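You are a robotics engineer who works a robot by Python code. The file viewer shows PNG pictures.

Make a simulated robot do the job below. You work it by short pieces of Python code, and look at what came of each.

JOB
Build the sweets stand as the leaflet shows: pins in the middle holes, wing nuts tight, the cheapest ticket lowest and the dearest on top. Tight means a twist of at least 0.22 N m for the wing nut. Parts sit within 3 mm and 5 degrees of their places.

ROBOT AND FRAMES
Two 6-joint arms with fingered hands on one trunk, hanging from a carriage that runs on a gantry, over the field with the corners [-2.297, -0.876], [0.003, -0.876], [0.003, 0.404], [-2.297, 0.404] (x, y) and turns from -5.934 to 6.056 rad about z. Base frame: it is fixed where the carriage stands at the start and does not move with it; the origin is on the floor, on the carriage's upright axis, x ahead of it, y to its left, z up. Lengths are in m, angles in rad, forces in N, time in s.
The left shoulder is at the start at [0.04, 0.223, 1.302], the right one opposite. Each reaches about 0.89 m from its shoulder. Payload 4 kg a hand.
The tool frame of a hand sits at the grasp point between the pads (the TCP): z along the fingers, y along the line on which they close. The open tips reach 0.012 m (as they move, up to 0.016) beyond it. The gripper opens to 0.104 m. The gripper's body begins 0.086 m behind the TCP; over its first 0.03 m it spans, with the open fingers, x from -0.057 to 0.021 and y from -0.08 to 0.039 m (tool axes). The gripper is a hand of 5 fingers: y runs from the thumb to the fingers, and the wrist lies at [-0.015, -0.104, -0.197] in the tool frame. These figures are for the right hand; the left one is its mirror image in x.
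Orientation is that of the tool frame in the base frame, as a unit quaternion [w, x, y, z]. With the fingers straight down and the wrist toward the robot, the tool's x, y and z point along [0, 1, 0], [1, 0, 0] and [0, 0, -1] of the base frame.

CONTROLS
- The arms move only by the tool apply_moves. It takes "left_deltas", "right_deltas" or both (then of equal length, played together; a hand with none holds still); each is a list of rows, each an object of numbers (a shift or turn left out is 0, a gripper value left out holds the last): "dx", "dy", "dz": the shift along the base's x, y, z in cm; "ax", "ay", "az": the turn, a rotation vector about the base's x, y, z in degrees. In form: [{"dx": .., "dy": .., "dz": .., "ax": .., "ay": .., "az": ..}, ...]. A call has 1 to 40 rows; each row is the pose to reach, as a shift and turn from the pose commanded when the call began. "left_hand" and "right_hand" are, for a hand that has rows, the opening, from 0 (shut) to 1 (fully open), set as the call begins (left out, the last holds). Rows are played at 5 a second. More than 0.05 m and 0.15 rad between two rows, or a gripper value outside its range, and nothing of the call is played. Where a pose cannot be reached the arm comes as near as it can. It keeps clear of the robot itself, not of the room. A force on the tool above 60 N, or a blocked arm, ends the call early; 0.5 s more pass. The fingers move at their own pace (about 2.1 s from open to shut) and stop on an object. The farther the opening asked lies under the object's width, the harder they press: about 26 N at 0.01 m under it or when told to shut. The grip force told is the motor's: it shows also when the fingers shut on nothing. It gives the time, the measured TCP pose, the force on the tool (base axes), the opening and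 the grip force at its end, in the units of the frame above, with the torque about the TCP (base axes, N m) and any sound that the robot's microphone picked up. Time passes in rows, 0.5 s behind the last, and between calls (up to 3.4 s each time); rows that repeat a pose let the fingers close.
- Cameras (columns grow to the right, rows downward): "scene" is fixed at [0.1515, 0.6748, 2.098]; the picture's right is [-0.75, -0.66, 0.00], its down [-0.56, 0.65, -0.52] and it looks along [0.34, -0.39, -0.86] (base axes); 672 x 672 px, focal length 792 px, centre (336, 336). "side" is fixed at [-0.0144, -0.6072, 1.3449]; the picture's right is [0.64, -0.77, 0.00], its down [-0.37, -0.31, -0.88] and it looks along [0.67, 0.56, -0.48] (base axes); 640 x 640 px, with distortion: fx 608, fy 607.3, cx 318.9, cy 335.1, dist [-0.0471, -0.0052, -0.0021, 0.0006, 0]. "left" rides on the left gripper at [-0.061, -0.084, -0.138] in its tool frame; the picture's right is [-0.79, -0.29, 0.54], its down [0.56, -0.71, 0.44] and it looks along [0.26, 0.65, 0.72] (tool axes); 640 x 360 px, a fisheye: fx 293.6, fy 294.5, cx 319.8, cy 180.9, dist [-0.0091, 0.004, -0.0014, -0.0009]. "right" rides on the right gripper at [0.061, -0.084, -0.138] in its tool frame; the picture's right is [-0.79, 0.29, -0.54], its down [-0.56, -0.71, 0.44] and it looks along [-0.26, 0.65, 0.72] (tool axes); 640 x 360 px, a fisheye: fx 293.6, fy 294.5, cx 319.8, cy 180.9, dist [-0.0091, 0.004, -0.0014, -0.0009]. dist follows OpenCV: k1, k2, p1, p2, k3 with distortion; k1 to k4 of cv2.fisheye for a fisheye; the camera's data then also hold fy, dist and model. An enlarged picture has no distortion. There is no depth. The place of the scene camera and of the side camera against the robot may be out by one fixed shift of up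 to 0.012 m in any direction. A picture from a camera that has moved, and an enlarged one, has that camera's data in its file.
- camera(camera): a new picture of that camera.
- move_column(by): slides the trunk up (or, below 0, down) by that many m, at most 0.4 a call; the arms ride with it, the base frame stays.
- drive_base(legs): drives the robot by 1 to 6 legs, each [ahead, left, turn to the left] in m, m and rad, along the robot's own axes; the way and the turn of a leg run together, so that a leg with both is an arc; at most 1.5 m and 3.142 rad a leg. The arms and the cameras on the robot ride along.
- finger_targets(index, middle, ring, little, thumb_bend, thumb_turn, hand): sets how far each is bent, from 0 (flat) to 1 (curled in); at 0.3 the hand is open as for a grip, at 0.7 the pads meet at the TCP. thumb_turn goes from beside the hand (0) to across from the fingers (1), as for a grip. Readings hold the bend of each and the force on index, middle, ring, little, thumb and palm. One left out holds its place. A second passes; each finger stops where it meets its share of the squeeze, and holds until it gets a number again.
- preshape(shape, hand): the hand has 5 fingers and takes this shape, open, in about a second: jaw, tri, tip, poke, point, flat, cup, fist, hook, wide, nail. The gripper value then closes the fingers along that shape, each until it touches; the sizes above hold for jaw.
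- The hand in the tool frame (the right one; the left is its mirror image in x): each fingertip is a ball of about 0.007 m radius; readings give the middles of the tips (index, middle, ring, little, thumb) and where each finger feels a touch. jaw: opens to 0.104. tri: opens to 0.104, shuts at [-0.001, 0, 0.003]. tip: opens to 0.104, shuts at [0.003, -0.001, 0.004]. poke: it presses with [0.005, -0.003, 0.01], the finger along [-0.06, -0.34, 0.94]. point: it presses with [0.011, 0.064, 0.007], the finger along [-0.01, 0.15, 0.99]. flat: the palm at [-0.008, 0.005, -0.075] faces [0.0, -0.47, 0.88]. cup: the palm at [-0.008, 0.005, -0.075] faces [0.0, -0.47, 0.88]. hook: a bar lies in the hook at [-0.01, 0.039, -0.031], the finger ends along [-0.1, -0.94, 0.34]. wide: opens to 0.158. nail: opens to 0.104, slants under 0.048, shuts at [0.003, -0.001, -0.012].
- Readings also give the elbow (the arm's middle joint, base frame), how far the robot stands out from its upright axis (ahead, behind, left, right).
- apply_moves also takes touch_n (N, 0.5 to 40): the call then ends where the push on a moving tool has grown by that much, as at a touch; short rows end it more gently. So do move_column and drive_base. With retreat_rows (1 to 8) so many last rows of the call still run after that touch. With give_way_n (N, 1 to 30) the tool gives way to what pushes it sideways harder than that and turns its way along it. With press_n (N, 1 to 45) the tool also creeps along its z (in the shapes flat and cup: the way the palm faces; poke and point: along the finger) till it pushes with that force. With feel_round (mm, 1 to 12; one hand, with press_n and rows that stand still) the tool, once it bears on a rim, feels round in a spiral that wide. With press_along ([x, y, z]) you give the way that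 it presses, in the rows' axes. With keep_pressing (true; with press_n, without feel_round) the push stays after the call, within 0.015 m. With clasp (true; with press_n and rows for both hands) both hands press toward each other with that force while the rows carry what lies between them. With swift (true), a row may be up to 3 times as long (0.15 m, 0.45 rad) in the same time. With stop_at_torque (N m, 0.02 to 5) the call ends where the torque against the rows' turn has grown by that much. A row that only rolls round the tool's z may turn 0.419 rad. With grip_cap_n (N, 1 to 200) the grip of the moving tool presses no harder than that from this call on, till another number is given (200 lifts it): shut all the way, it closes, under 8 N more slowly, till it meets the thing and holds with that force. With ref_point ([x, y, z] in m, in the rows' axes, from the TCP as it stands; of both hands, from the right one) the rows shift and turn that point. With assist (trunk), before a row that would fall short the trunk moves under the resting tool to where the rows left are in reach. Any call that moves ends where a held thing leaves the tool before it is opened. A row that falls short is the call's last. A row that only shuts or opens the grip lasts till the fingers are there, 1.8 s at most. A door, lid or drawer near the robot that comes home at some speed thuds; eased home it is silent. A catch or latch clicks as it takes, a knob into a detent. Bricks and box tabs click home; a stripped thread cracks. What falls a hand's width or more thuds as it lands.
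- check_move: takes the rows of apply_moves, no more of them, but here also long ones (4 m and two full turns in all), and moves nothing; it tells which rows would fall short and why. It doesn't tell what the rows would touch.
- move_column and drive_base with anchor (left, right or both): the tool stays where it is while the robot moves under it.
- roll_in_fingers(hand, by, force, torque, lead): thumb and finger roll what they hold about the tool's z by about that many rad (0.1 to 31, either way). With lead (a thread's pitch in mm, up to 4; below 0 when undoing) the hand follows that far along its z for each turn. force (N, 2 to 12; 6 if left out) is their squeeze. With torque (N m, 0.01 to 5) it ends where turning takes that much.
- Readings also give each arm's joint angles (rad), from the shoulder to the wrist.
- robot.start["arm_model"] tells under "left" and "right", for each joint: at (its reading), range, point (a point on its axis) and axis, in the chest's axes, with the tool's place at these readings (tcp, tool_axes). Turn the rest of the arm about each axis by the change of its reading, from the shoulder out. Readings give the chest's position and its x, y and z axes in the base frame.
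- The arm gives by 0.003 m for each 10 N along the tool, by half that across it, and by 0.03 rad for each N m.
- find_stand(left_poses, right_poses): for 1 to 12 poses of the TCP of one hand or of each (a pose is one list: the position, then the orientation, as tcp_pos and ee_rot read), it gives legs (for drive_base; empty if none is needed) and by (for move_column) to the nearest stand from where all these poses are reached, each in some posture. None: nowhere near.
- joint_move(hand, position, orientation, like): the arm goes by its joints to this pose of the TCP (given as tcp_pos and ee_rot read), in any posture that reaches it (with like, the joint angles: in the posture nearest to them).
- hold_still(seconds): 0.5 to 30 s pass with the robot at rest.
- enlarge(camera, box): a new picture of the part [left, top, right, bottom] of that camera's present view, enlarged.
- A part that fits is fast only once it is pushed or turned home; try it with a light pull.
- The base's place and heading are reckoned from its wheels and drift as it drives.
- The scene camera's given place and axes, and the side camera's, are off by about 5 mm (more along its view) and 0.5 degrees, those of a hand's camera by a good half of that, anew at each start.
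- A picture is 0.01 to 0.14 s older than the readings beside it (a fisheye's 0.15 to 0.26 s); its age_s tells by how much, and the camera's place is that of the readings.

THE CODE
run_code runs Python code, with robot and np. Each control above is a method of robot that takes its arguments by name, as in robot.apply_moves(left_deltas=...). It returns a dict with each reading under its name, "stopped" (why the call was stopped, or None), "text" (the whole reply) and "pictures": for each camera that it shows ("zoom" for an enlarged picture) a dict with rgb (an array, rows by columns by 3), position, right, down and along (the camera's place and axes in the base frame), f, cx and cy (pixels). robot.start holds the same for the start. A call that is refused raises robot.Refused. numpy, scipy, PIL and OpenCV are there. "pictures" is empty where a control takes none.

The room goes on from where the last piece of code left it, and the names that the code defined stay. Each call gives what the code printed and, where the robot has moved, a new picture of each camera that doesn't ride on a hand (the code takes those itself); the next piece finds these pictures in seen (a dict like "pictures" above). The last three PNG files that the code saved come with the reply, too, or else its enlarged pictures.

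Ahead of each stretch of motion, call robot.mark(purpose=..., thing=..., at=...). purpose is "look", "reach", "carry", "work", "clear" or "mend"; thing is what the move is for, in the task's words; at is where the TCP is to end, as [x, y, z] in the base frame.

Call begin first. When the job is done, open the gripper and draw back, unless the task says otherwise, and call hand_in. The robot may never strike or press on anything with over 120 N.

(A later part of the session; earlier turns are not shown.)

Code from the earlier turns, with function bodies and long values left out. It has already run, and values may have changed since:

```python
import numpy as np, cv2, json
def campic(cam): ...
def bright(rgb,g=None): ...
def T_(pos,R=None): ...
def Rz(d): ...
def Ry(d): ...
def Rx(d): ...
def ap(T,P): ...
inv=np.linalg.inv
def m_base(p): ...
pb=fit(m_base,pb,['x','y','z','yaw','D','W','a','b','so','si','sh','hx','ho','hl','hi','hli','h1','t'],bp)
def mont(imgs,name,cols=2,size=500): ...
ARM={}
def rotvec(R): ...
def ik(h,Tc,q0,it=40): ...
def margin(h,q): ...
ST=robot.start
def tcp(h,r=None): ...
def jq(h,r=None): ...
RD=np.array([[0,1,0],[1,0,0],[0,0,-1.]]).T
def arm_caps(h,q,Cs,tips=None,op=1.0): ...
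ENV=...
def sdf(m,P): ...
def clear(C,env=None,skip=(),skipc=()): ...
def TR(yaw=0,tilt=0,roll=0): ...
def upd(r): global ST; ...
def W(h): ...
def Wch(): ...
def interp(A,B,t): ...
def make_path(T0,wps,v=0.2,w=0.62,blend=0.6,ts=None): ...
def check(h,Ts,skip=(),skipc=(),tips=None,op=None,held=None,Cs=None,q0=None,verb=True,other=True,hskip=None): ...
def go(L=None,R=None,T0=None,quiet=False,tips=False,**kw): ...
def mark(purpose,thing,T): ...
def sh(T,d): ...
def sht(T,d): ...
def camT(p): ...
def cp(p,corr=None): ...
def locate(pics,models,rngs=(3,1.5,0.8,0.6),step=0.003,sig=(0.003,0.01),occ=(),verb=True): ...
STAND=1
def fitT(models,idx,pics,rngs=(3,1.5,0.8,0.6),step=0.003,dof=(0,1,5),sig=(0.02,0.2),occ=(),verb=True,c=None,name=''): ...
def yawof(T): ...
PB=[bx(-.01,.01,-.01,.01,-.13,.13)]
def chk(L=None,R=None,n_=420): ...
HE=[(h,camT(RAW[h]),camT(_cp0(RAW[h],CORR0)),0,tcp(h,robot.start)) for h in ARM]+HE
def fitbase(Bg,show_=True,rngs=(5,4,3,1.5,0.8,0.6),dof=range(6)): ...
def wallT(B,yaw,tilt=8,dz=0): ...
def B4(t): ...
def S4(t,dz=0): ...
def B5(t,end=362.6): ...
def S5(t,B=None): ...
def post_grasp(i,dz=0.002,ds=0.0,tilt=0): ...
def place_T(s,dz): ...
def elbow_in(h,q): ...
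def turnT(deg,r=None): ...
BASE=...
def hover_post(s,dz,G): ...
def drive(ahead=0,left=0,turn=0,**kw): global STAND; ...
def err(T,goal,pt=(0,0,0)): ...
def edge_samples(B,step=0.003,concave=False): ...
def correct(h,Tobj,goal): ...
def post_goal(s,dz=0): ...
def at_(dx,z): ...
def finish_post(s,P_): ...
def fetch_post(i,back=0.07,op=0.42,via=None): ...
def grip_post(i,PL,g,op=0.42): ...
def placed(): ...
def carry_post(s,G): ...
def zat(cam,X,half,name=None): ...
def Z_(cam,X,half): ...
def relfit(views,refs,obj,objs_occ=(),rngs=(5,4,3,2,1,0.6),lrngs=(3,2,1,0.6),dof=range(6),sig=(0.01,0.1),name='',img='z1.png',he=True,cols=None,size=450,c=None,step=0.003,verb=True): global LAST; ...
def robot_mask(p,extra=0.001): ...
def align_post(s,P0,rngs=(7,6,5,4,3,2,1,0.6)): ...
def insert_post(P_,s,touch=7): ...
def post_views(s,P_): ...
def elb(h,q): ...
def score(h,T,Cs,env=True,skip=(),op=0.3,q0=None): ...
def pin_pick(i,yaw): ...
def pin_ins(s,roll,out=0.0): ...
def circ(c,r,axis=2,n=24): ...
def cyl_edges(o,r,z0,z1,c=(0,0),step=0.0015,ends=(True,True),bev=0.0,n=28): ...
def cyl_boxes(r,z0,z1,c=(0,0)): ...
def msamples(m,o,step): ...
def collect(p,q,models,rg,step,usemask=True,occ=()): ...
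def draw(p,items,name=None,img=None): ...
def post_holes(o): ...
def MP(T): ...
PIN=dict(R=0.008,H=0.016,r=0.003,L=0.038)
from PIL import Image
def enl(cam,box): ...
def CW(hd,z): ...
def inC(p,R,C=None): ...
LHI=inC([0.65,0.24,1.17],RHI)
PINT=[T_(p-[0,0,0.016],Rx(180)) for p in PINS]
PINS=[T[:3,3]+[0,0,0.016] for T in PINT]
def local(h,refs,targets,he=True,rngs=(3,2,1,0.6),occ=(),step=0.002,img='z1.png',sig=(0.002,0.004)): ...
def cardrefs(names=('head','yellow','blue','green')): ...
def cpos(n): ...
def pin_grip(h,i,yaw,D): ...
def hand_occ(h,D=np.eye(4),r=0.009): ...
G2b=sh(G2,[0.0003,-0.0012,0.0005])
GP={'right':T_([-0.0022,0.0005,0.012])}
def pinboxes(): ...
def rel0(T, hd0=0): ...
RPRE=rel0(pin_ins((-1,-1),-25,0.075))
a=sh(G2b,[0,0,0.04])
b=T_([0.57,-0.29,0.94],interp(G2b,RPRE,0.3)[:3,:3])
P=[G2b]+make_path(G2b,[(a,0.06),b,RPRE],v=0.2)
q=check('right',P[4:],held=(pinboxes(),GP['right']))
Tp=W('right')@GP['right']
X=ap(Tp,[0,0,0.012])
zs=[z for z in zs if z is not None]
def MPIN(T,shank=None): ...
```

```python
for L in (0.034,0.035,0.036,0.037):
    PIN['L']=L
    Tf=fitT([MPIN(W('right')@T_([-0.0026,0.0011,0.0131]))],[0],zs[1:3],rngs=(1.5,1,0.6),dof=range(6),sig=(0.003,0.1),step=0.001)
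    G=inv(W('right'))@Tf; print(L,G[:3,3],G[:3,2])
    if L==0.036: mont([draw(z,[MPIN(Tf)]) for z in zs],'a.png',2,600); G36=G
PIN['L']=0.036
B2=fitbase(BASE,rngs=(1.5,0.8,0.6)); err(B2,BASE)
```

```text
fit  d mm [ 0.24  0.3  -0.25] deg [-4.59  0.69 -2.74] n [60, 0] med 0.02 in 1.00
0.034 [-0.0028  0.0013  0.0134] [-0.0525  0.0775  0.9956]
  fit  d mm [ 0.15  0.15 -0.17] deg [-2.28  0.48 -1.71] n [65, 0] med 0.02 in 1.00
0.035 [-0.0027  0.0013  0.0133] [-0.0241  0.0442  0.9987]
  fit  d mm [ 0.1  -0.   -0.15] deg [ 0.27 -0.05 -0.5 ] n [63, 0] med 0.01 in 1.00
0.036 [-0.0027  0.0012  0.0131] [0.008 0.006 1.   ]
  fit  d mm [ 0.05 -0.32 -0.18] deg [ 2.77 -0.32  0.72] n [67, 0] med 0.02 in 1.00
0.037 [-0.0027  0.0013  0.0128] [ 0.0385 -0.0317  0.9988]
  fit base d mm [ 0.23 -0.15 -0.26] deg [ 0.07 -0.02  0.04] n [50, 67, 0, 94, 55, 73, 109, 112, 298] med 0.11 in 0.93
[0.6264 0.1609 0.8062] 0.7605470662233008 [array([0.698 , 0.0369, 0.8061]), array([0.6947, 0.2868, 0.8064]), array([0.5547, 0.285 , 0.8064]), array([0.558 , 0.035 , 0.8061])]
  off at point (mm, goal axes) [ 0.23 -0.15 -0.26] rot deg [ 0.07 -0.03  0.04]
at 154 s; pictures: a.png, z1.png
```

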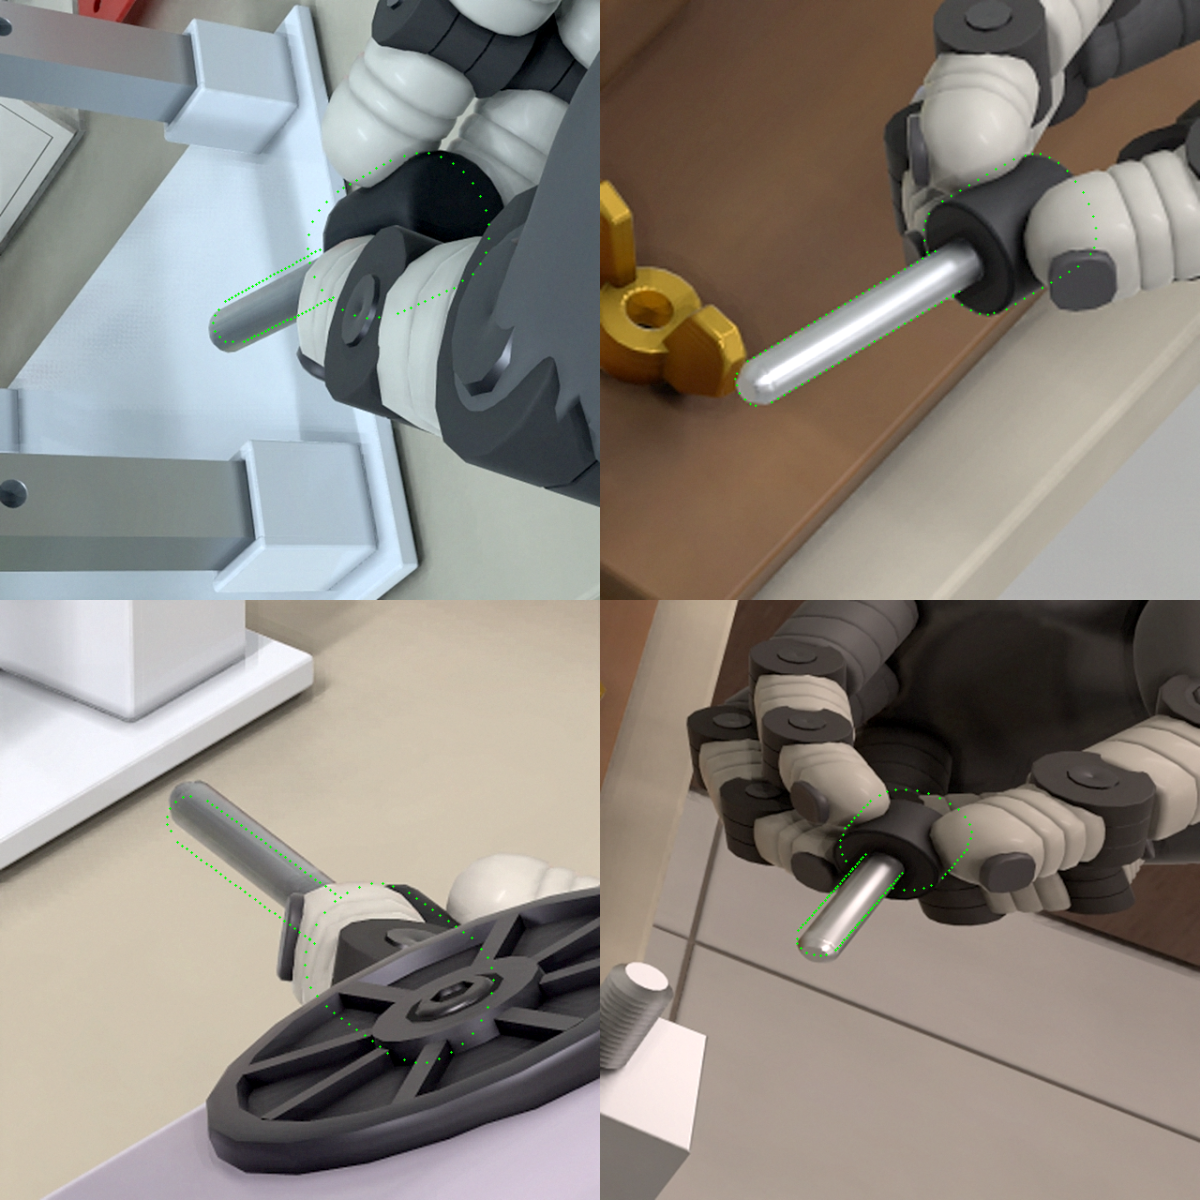

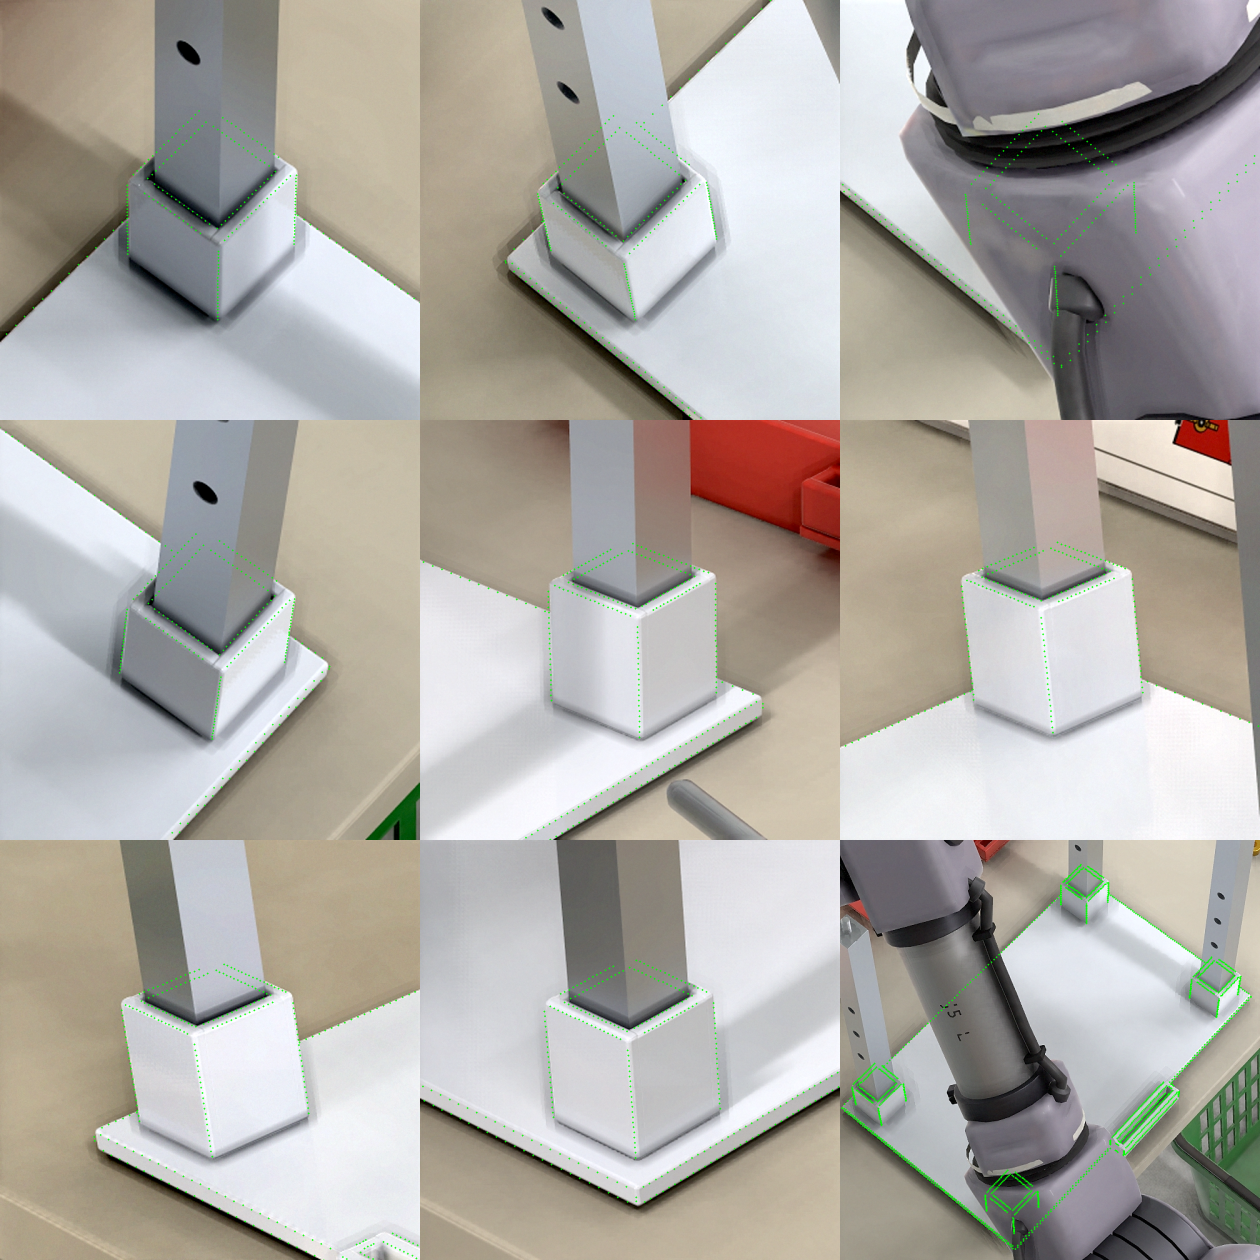

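```python
GP['right']=G36; CMD={'right':RPRE,'left':LHI}
hd0=yawof(Wch()); qL=jq('left')
print([ (hd,clear(arm_caps('left',qL,CW(hd,1.30),op=0.3))) for hd in range(-15,-55,-5)])
for hd in(-42,-45,-48,-52):
  for yaw in(-75,-90):
    A=turnT(hd-hd0)@W('left'); Bp=sh(pin_pick(0,yaw),[0,0,0.04])
    P=make_path(A,[Bp,pin_pick(0,yaw)]); print(hd,yaw,end=''); check('left',P,Cs=turnT(hd-hd0)@Wch(),op=0.3,skip=('pin0',),other=False)
```

```text
[(-15, (0.0803, 'P-+', 'elbow')), (-20, (0.0544, 'P-+', 'elbow')), (-25, (0.0447, 'P-+', 'elbow')), (-30, (0.0508, 'P-+', 'elbow')), (-35, (0.0657, 'P-+', 'elbow')), (-40, (0.0766, 'P--', 'elbow')), (-45, (0.0483, 'P--', 'elbow')), (-50, (0.0368, 'P--', 'elbow'))]
-42 -75  left 12 rows; margin 0.27 maxdq 0.11 clear (0.0119, 'yellow', 't3', 11) self (9,) held (9,) q [ 0.73 -0.13  0.96  0.23 -1.13 -0.56]
-42 -90  left 12 rows; margin 0.32 maxdq 0.13 clear (0.0121, 'rack', 't1', 11) self (9,) held (9,) q [ 0.82 -0.08  0.82  0.42 -1.2  -0.86]
-45 -75  left 12 rows; margin 0.33 maxdq 0.10 clear (0.0118, 'yellow', 't3', 11) self (9,) held (9,) q [ 0.68 -0.07  1.05  0.26 -1.16 -0.53]
-45 -90  left 12 rows; margin 0.37 maxdq 0.13 clear (0.0121, 'rack', 't1', 11) self (9,) held (9,) q [ 0.76 -0.03  0.94  0.44 -1.24 -0.82]
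-48 -75  left 11 rows; margin 0.39 maxdq 0.11 clear (0.0118, 'yellow', 't3', 10) self (9,) held (9,) q [ 0.63 -0.02  1.14  0.28 -1.19 -0.49]
-48 -90  left 11 rows; margin 0.40 maxdq 0.14 clear (0.0121, 'rack', 't1', 10) self (9,) held (9,) q [ 0.7   0.03  1.03  0.47 -1.26 -0.78]
-52 -75  left 11 rows; margin 0.40 maxdq 0.10 clear (0.0118, 'yellow', 't3', 10) self (9,) held (9,) q [ 0.57  0.07  1.24  0.33 -1.21 -0.44]
-52 -90  left 11 rows; margin 0.40 maxdq 0.13 clear (0.0121, 'rack', 't1', 10) self (9,) held (9,) q [ 0.63  0.11  1.15  0.51 -1.29 -0.72]
at 154 s; pictures: none, as the robot has not moved
```

```python
Bp=sh(pin_pick(0,-78),[0,0,0.035])
mark('reach','pin',Bp); upd(robot.preshape(shape='tri',hand='left'))
drive(turn=-45-hd0)
A=W('left'); P=make_path(A,[sh(Bp,[0,0,0.05]),(sh(Bp,[0,0,0.006]),0.12),(Bp,0.03)],v=0.22)+[Bp]
q=check('left',P,op=0.3)
if q is not None and chk(P):
    go(L=P,left_hand=0.27,tips=True); CMD['left']=Bp
```

```text
t 156.6 stopped: None
  left [ 0.626  -0.1768  1.1714] F [0.0, 1.1, 0.1] M [0.03, -0.05, -0.03] w 0.0964 grip 0.1 tri ff [0.0, 0.1, 0.1, 0.0, 0.0, 0.1]
  right [ 0.2611 -0.404   0.9363] F [0.0, -0.6, 0.3] M [0.0, 0.02, 0.01] w 0.0092 grip 10.1 tri ff [3.3, 7.6, 0.1, 0.0, 8.7, 0.0]
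   right_touch: [[0.0023, 0.006, 0.0035], [-0.0072, 0.0079, 0.0043], -, -, [-0.0016, -0.0059, 0.0029]]
  odo [0.0035, 0.117, -0.789] chest [-0.0013, 0.1136, 1.3013] yaw -45.31
  left 13 rows; margin 0.34 maxdq 0.13 clear (0.0236, 'pin0', 't1', 11) self (0.3357, 'upper', 'upper', 8) held (9,) q [ 0.69 -0.06  1.15  0.29 -1.28 -0.55]
  check_move: every row is in reach
t 159.7 stopped: None
  left [ 0.6073 -0.2343  0.8894] F [0.0, -0.3, 0.0] M [0.0, -0.01, -0.02] w 0.0262 grip 0.0 tri ff [0.0, 0.0, 0.0, 0.1, 0.0, 0.1]
   tips [[-0.0071, 0.0211, 0.0044], [0.0099, 0.0211, 0.0051], [0.0259, -0.0072, -0.056], [0.0416, -0.0102, -0.0619], [0.0001, -0.0224, 0.0032]] bend [0.59, 0.59, 0.95, 0.96, 0.6, 1.0]
   right_touch: [[0.0033, 0.0064, 0.003], [-0.0075, 0.0083, 0.0038], -, -, [-0.0016, -0.0056, 0.0035]] | left joints allow a turn about the tool's z of: [0.698, -1.92]
at 160 s; pictures: scene, side
```

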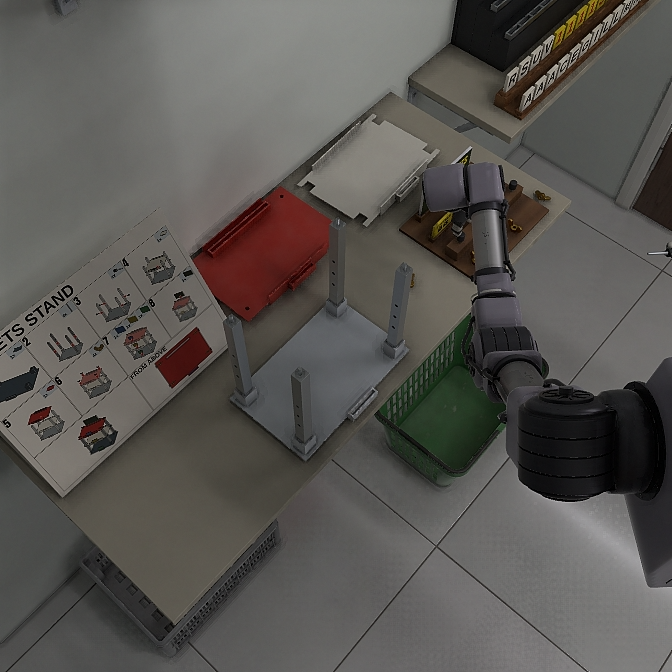

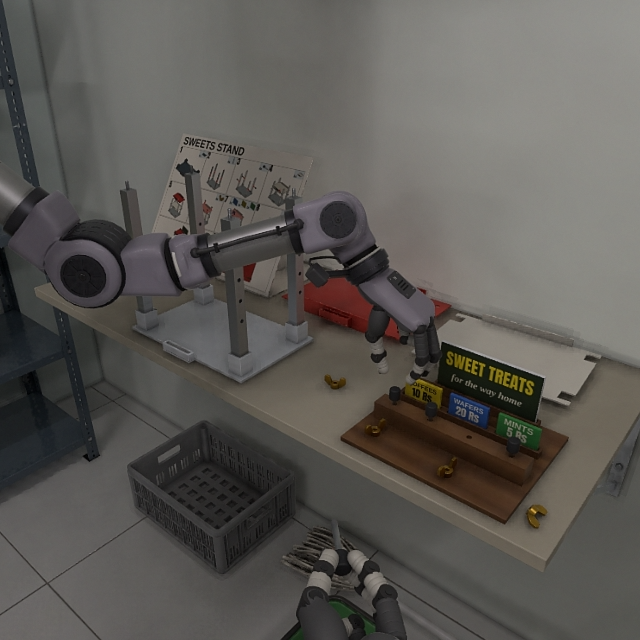

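```python
Image.fromarray(bright(campic('left')['rgb'])).save('b.png')
tg=[(cpos('blue')-[0,0,0.01],0.045),(cpos('green')-[0,0,0.01],0.045),(cpos('head')+[0,-0.05,-0.02],0.06),(PINS[0]-[0,0,0.008],0.03),(PINS[1]-[0,0,0.008],0.03),(PINS[3]-[0,0,0.008],0.03)]
D=local('left',cardrefs()+[MPIN(PINT[i],0.008) for i in(0,1,3)],tg,he=True,rngs=(5,4,3,2,1,0.6))
print((ap(D,PINS[0])-PINS[0])*1000,np.degrees(rotvec(D[:3,:3])))
```

```text
locate left d mm [ 1.38  0.37 -0.27] deg [-0.2   0.07 -0.02] n 245 med 0.07
[-1.1384  0.2443  0.1253] [ 0.1957 -0.0729  0.0228]
at 160 s; pictures: b.png, z1.png
```

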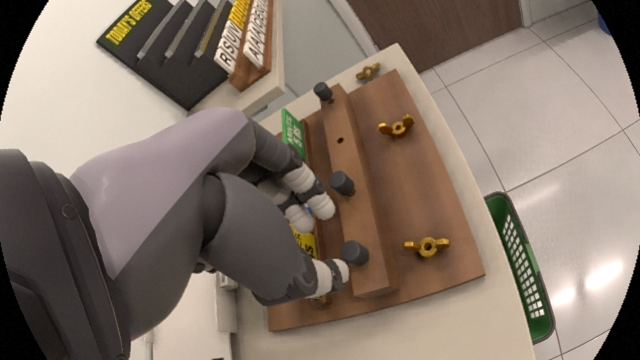

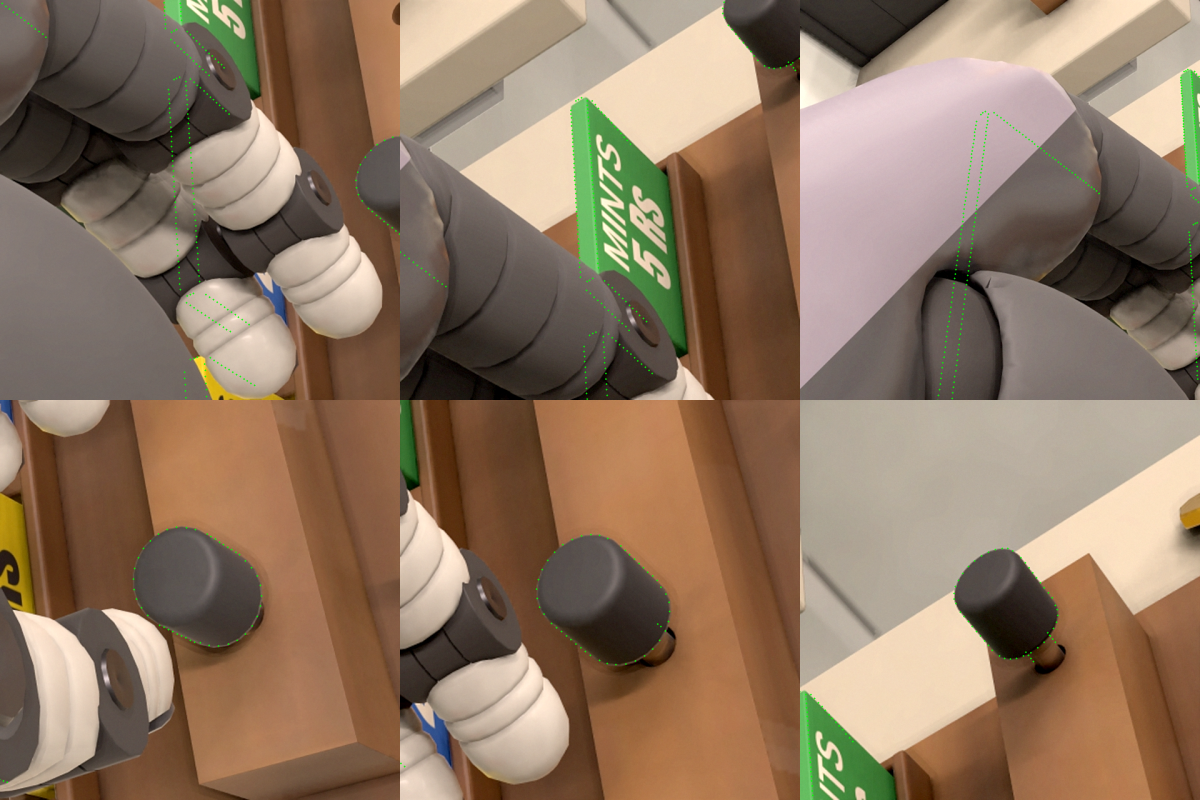

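```python
NUT0=[np.array(p) for p in([0.632,-0.105,0.805],[0.565,-0.24,0.81],[0.557,-0.36,0.81],[0.56,-0.467,0.806])]
NUTP={i:[] for i in range(4)}
for i in range(4):
    for c in('left','side','scene'):
        z=Z_(c,NUT0[i],0.032)
        if z is not None:
            if c=='left': z['Tw']=inv(D)@camT(cp(z))
            NUTP[i].append(z)
mont([bright(z['rgb']) for i in range(4) for z in NUTP[i]],'b.png',4,330)
def pin_grip(h,i,yaw,D):
    sx=1 if h=='right' else -1
    T=T_(ap(D,PINS[i]-[0,0,0.0035]),TR(yaw)); return sht(T,[0.0016*sx,-0.0007,0])
def pin_take(h,i,yaw,D):
    G=pin_grip(h,i,yaw,D); T0=W(h); K=dict(T0={h:T0})
    P=make_path(T0,[(sh(G,[0,0,0.018]),0.06),(G,0.04)],blend=0.4)
    mark('reach','pin',G); r=go(**{h[0].upper():P},touch_n=6,quiet=True); print(r['stopped'])
    if not r['stopped']:
        r=go(**{h[0].upper():[G]*3,h+'_hand':0.04},T0={h:G},tips=True)
    mont([bright(Z_(c,PINS[i]-[0,0,0.01],0.03)['rgb']) for c in('side',h,'scene')],'a.png',3,450)
    CMD[h]=G; return G
G0=pin_take('left',0,-78,D)
```

```text
None
t 163.4 stopped: None
  left [ 0.6036 -0.2325  0.8567] F [-0.1, -1.0, -0.1] M [-0.01, -0.01, 0.02] w 0.0107 grip 12.0 tri ff [5.0, 4.6, 0.0, 0.0, 9.0, 0.1]
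   tips [[-0.0066, 0.0117, 0.0033], [0.0097, 0.0114, 0.0029], [0.0261, -0.0062, -0.0641], [0.0417, -0.0086, -0.0695], [-0.0001, -0.0115, 0.0021]] bend [0.67, 0.68, 1.0, 1.0, 0.66, 1.0]
   left_touch: [[-0.0035, 0.0082, 0.003], [0.0063, 0.0074, 0.0021], -, -, [-0.0002, -0.0063, 0.0037]] | right_touch: [[0.0029, 0.006, 0.0029], [-0.0085, 0.0074, 0.0042], -, -, [-0.0009, -0.0058, 0.0034]] | left joints allow a turn about the tool's z of: [0.698, -1.745]
at 163 s; pictures: scene, side, b.png, a.png
```

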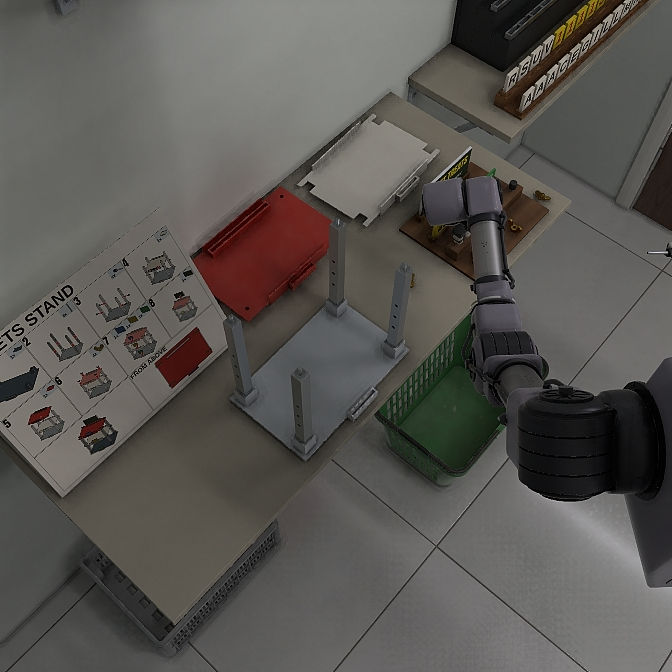

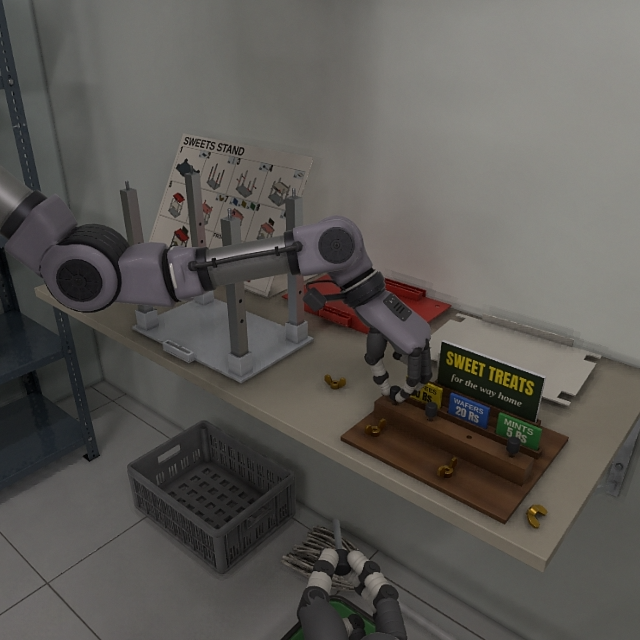

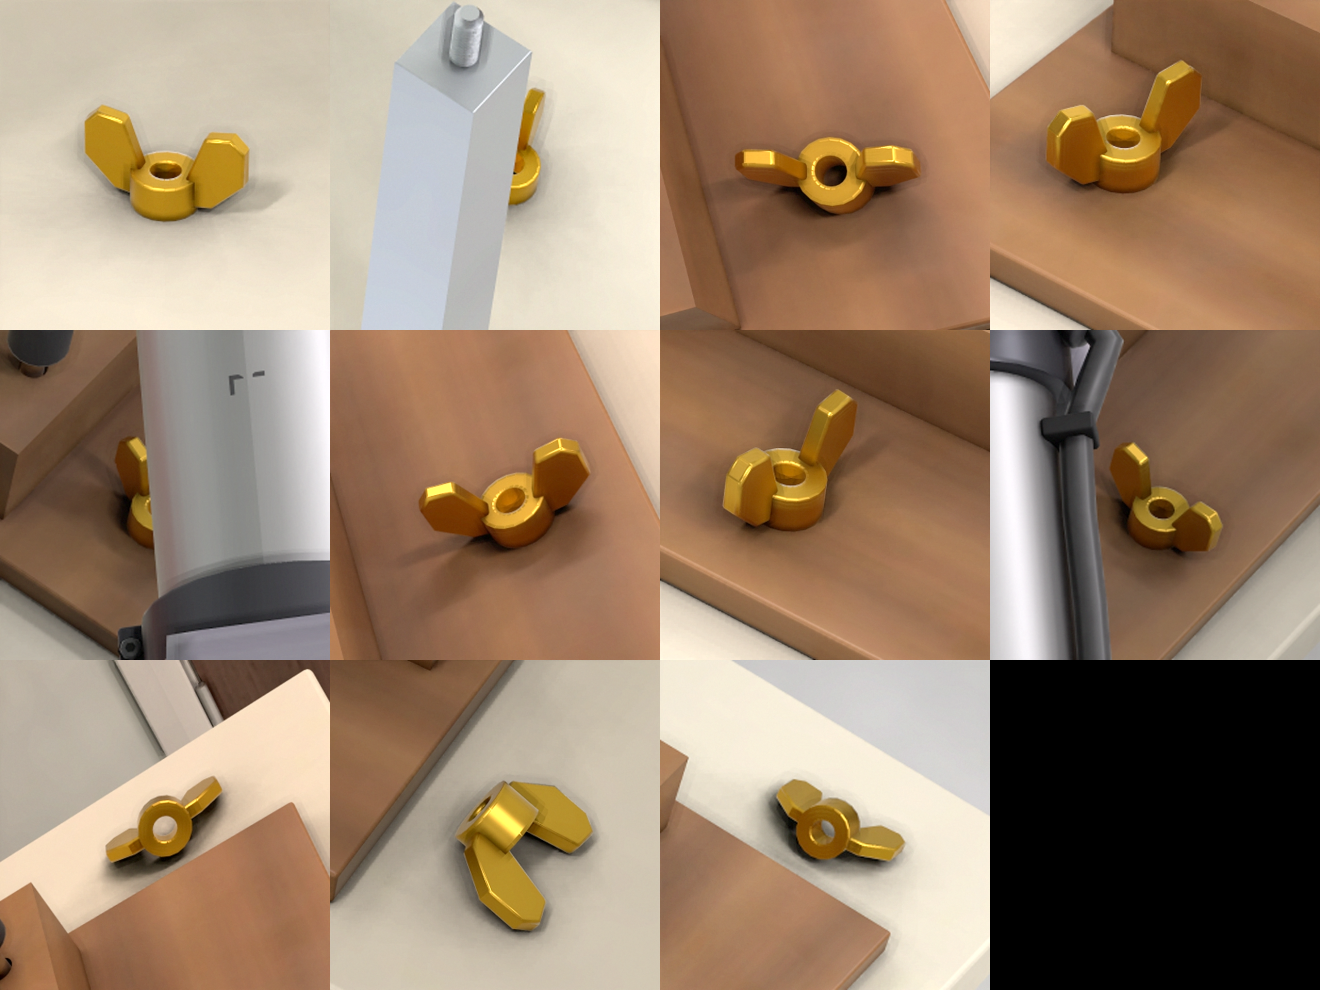

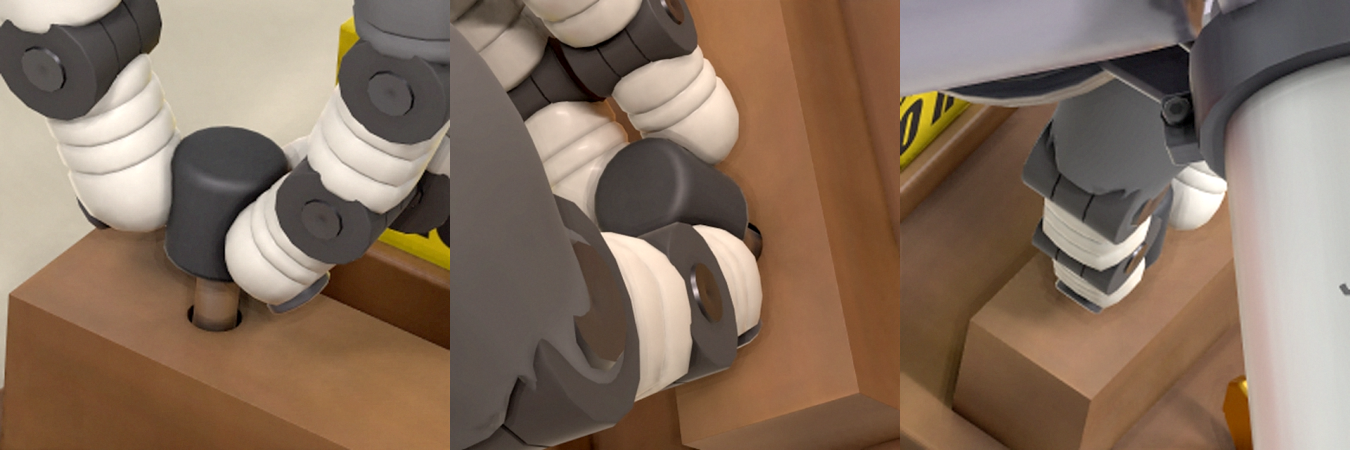

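```python
del ENV['pin0']
GP['left']=T_([0.0016,0.0008,0.0125])
RH2=Rz(-15)@Rx(-50)@Ry(-15)@RD
LH2=inC([0.63,0.25,1.17],RH2)
a=sh(G0,[0,0,0.04]); P=make_path(G0,[(a,0.06),LH2],v=0.22)
q=check('left',P[3:],held=(pinboxes(),GP['left'])); hd1=yawof(Wch())
print([(hd,clear(arm_caps('left',q,turnT(hd-hd1)@Wch(),tips=ST['left_fingertips']))[0],round(min(sdf(m,ap(turnT(hd-hd1)@LH2@GP['left'],[[0,0,0.036]]))[0] for m in ENV.values()),3)) for hd in range(-45,1,5)])
LPRE=pin_ins((-1,1),-25,0.048)
A=turnT(-hd1)@LH2
P2=make_path(A,[sh(interp(A,LPRE,0.6),[0,0.015,0]),LPRE]); check('left',P2,Cs=turnT(-hd1)@Wch(),q0=q,held=(pinboxes(),GP['left']),other=False)
print(chk(P))
```

```text
left 12 rows; margin 0.35 maxdq 0.14 clear (0.0218, 'P--', 'elbow', 6) self (0.3357, 'upper', 'upper', 0) held (0.0102, 'rack', 0) q [ 0.68  0.48  1.73  1.19 -1.37  0.52]
[(-45, 0.0605, np.float64(0.219)), (-40, 0.0404, np.float64(0.176)), (-35, 0.0285, np.float64(0.128)), (-30, 0.0255, np.float64(0.083)), (-25, 0.0451, np.float64(0.064)), (-20, 0.0771, np.float64(0.088)), (-15, 0.0859, np.float64(0.136)), (-10, 0.0796, np.float64(0.091)), (-5, 0.0821, np.float64(0.07)), (0, 0.1174, np.float64(0.09))]
  left 11 rows; margin 0.65 maxdq 0.07 clear (0.0498, 'P-+', 't0', 10) self (9,) held (0.0172, 'P-+', 10) q [ 0.21  0.49  1.49  1.67 -1.06  0.67]
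  check_move: every row is in reach
True
at 163 s; pictures: scene, side
```

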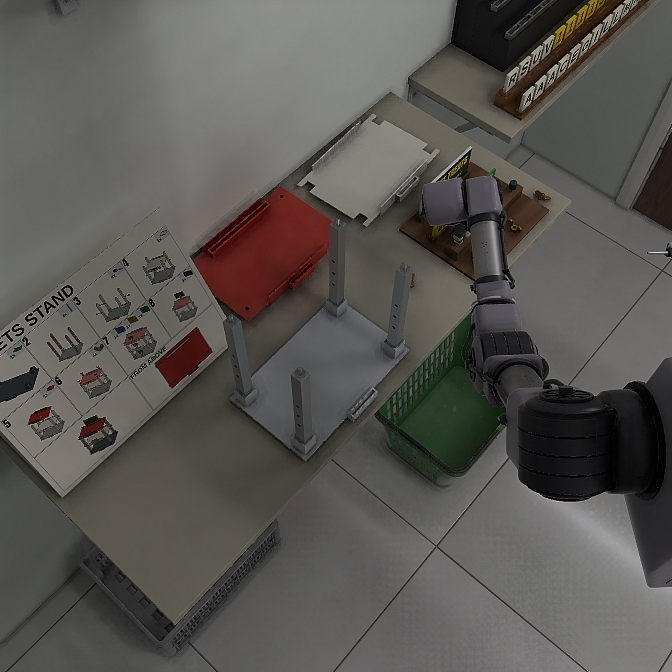

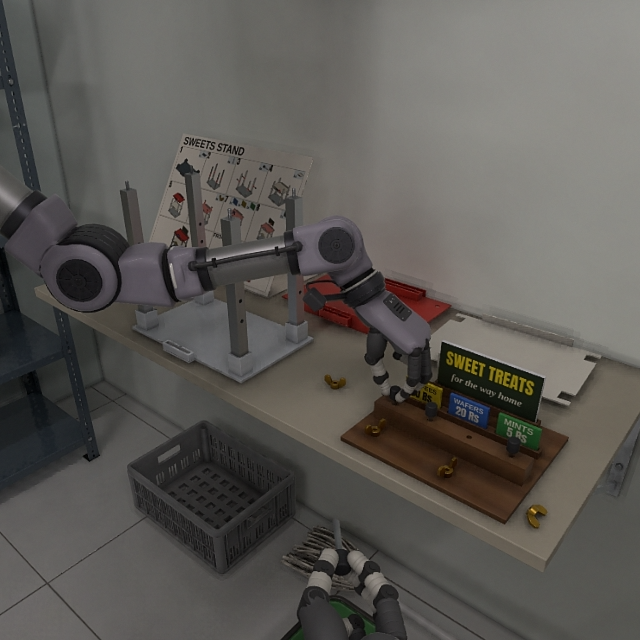

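```python
best=[]
for x in(0.58,0.63):
 for y in(0.20,0.25):
  for z in(1.17,1.21):
   for rx in(-35,-55,-70):
    for yw in(-15,):
     T=inC([x,y,z],Rz(yw)@Rx(rx)@Ry(-15)@RD); P=make_path(G0,[(a,0.06),T],v=0.22)
     q=jq('left'); c=9; m=9
     for Tt in P:
        q,ok=ik('left',inv(Wch())@Tt,q,40); m=min(m,margin('left',q) if ok else -1); c=min(c,clear(arm_caps('left',q,Wch(),tips=ST['left_fingertips']),skip=('rack','pin1','yellow','blue','table','head'))[0])
     c2=min(clear(arm_caps('left',q,turnT(hd-hd1)@Wch(),tips=ST['left_fingertips']))[0] for hd in range(-45,1,4))
     best.append((min(c,c2),c,c2,round(m,2),x,y,z,rx,yw))
for b in sorted(best,reverse=True)[:8]: print(b)
```

```text
(0.0575, 0.0575, 0.0668, np.float64(0.34), 0.58, 0.2, 1.17, -35, -15)
(0.0554, 0.0554, 0.071, np.float64(0.31), 0.58, 0.2, 1.21, -35, -15)
(0.0484, 0.0484, 0.0585, np.float64(0.34), 0.63, 0.2, 1.21, -35, -15)
(0.0446, 0.0446, 0.0497, np.float64(0.34), 0.63, 0.2, 1.17, -35, -15)
(0.0425, 0.0425, 0.0448, np.float64(0.34), 0.58, 0.25, 1.21, -35, -15)
(0.0423, 0.0454, 0.0423, np.float64(0.34), 0.58, 0.25, 1.17, -35, -15)
(0.042, 0.042, 0.0424, np.float64(0.34), 0.58, 0.2, 1.17, -55, -15)
(0.0397, 0.0397, 0.0452, np.float64(0.34), 0.58, 0.2, 1.21, -55, -15)
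at 163 s; pictures: none, as the robot has not moved
```

```python
RH2=Rz(-15)@Rx(-35)@Ry(-15)@RD
LH2=inC([0.58,0.20,1.17],RH2)
P=make_path(G0,[(a,0.06),LH2],v=0.22)
q=check('left',P[3:],held=(pinboxes(),GP['left']))
assert chk(P)
mark('carry','pin',LPRE); go(L=P,T0={'left':G0},quiet=True)
drive(turn=-hd1)
A=W('left'); mid=interp(A,LPRE,0.45); mid[1,3]=LPRE[1,3]+0.02
PL=make_path(A,[mid,(sh(LPRE,[0,0.004,0.004]),0.18),(LPRE,0.03)])+[LPRE]; ql=check('left',PL,held=(pinboxes(),GP['left']))
RP2=sht(pin_ins((-1,-1),-25,0.048),[0.0027,-0.0012,0]); PR=make_path(W('right'),[(RP2,0.03)]); qr=check('right',PR,held=(pinboxes(),GP['right']))
print(chk(PL,PR))
```

```text
left 10 rows; margin 0.35 maxdq 0.18 clear (0.0412, 'pin1', 't0', 0) self (0.3357, 'upper', 'upper', 0) held (0.0135, 'rack', 0) q [ 0.62  0.3   2.05  0.86 -1.62  0.53]
  check_move: every row is in reach
t 169.3 stopped: None
  left [0.5814 0.3168 1.1696] F [-0.5, 0.4, -0.2] M [-0.03, 0.0, 0.0] w 0.01 grip 10.7 tri ff [6.2, 5.1, 0.0, 0.0, 8.5, 0.0]
  right [ 0.5572 -0.0637  0.9365] F [-0.3, 0.0, 0.9] M [0.01, -0.02, 0.03] w 0.0092 grip 10.3 tri ff [3.0, 7.4, 0.0, 0.0, 8.1, 0.0]
   left_touch: [[-0.0031, 0.0079, 0.0023], [0.0069, 0.007, 0.0041], -, -, [0.0002, -0.0058, 0.0025]] | right_touch: [[0.0031, 0.006, 0.0029], [-0.0079, 0.0069, 0.0033], -, -, [-0.0022, -0.0058, 0.0027]]
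  odo [-0.0026, 0.1157, 0.005] chest [-0.0009, 0.1138, 1.3013] yaw 0.21
  left 15 rows; margin 0.40 maxdq 0.11 clear (0.0501, 'P-+', 't0', 13) self (0.336, 'upper', 'upper', 0) held (0.0172, 'P-+', 13) q [ 0.21  0.49  1.49  1.67 -1.06  0.67]
  right 8 rows; margin 0.68 maxdq 0.02 clear (0.0486, 'P--', 't4', 7) self (0.336, 'upper', 'upper', 0) held (0.0157, 'P--', 7) q [ 0.21  0.28  1.6   1.42 -1.08  0.78]
  check_move: every row is in reach
True
at 169 s; pictures: scene, side
```

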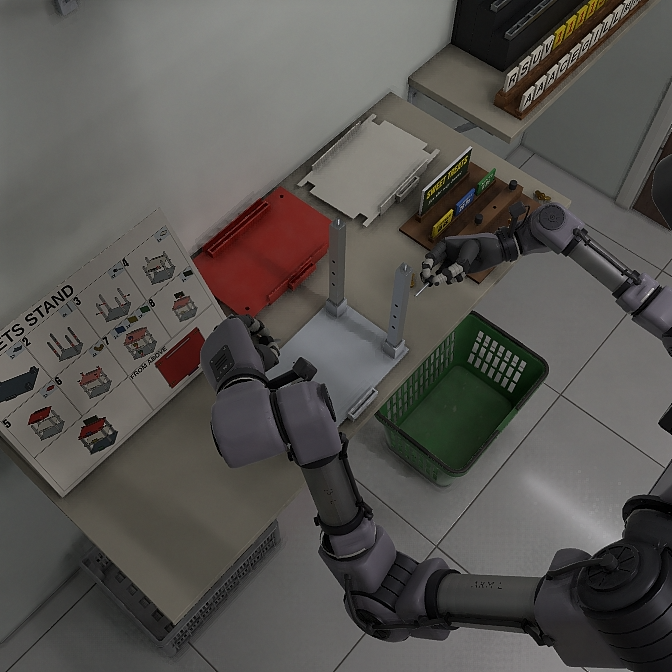

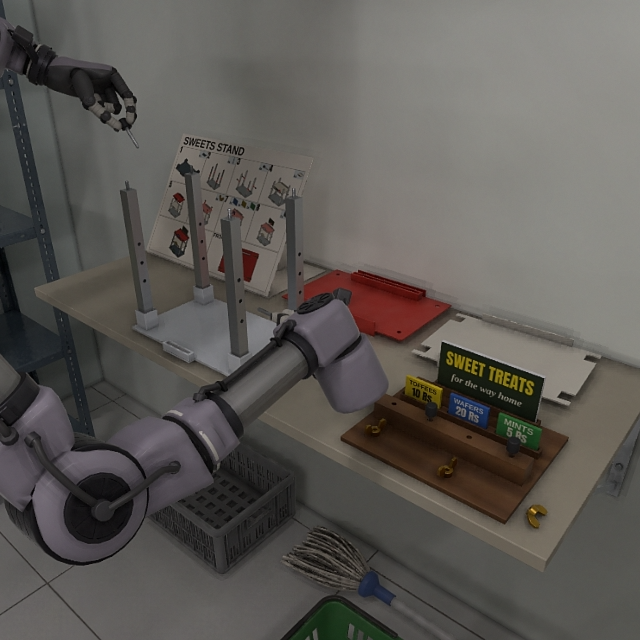

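```python
go(L=PL,R=PR); CMD={'left':LPRE,'right':RP2}
def pin_meas(h,key,img='z1.png',Tp=None,rngs=(3,2,1.5,1,0.6)):
    Tpost=ENV[key][1]; refs=[MP(ENV[k][1]) for k in ENV if k[0]=='P']
    Tp=W(h)@GP[h] if Tp is None else Tp; X=ap(Tp,[0,0,0.025]); o='left' if h=='right' else 'right'
    tgP=[(X,0.035),(ap(Tpost,[0,0,0.045]),0.04),(ap(Tpost,[0,0,-0.05]),0.04)]
    oth=[(ap(ENV[k][1],[0,0,dz]),0.06) for k in ENV if k[0]=='P' and k!=key for dz in(0.03,)]
    pics=[]
    for cam in(h,o,'scene','side'):
        ps=[z for z in (Z_(cam,Xx,hf) for Xx,hf in (tgP+oth if cam in ARM else tgP[:1])) if z is not None]
        if not ps: continue
        if cam in ARM:
            Trep=camT(ps[0]); T=locate(ps,refs,rngs=(4,3,2,1,0.6),sig=(0.002,0.004),occ=[MPIN(Tp)[:2],m_base(pb)],step=0.002)
            if cam==h: HE.append((cam,Trep,T,STAND,tcp(cam))); Dh=T@inv(camT(cp({k:v for k,v in ps[0].items() if k!='Tw'}))); Tp=Dh@Tp
        pics.append(ps[0])
    return pics,Tp,refs
PM={h:pin_meas(h,k) for h,k in(('right','P--'),('left','P-+'))}
mont([draw(z,PM[h][2]+[MPIN(PM[h][1])]) for h in PM for z in PM[h][0]],'a.png',4,480)
```

```text
t 172.7 stopped: None
  left [0.553  0.3569 0.9391] F [-0.1, -0.2, -0.8] M [-0.02, -0.03, -0.01] w 0.01 grip 11.1 tri ff [6.2, 5.2, 0.1, 0.0, 8.4, 0.0]
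  right [ 0.5595 -0.035   0.9408] F [0.5, -0.6, 0.5] M [-0.02, 0.01, -0.02] w 0.0088 grip 9.7 tri ff [3.1, 8.0, 0.0, 0.0, 8.8, 0.0]
   left_touch: [[-0.0043, 0.0086, 0.003], [0.0069, 0.007, 0.003], -, -, [0.0011, -0.0062, 0.003]] | right_touch: [[0.0028, 0.0062, 0.0033], [-0.0082, 0.0081, 0.0041], -, -, [-0.0014, -0.0057, 0.0029]] | left joints allow a turn about the tool's z of: [1.047, -1.396] | right joints allow a turn about the tool's z of: [1.396, -1.222]
  locate right d mm [ 0.93 -0.3  -0.09] deg [ 0.06 -0.04 -0.01] n 970 med 0.07
  locate left d mm [ 1.49  1.25 -0.16] deg [ 0.15 -0.53 -0.01] n 1013 med 0.08
  locate left d mm [ 1.35  1.21 -0.27] deg [ 0.16 -0.57  0.01] n 997 med 0.08
  locate right d mm [ 0.92 -0.23 -0.18] deg [ 0.07 -0.07 -0.01] n 999 med 0.09
at 173 s; pictures: scene, side, a.png
```

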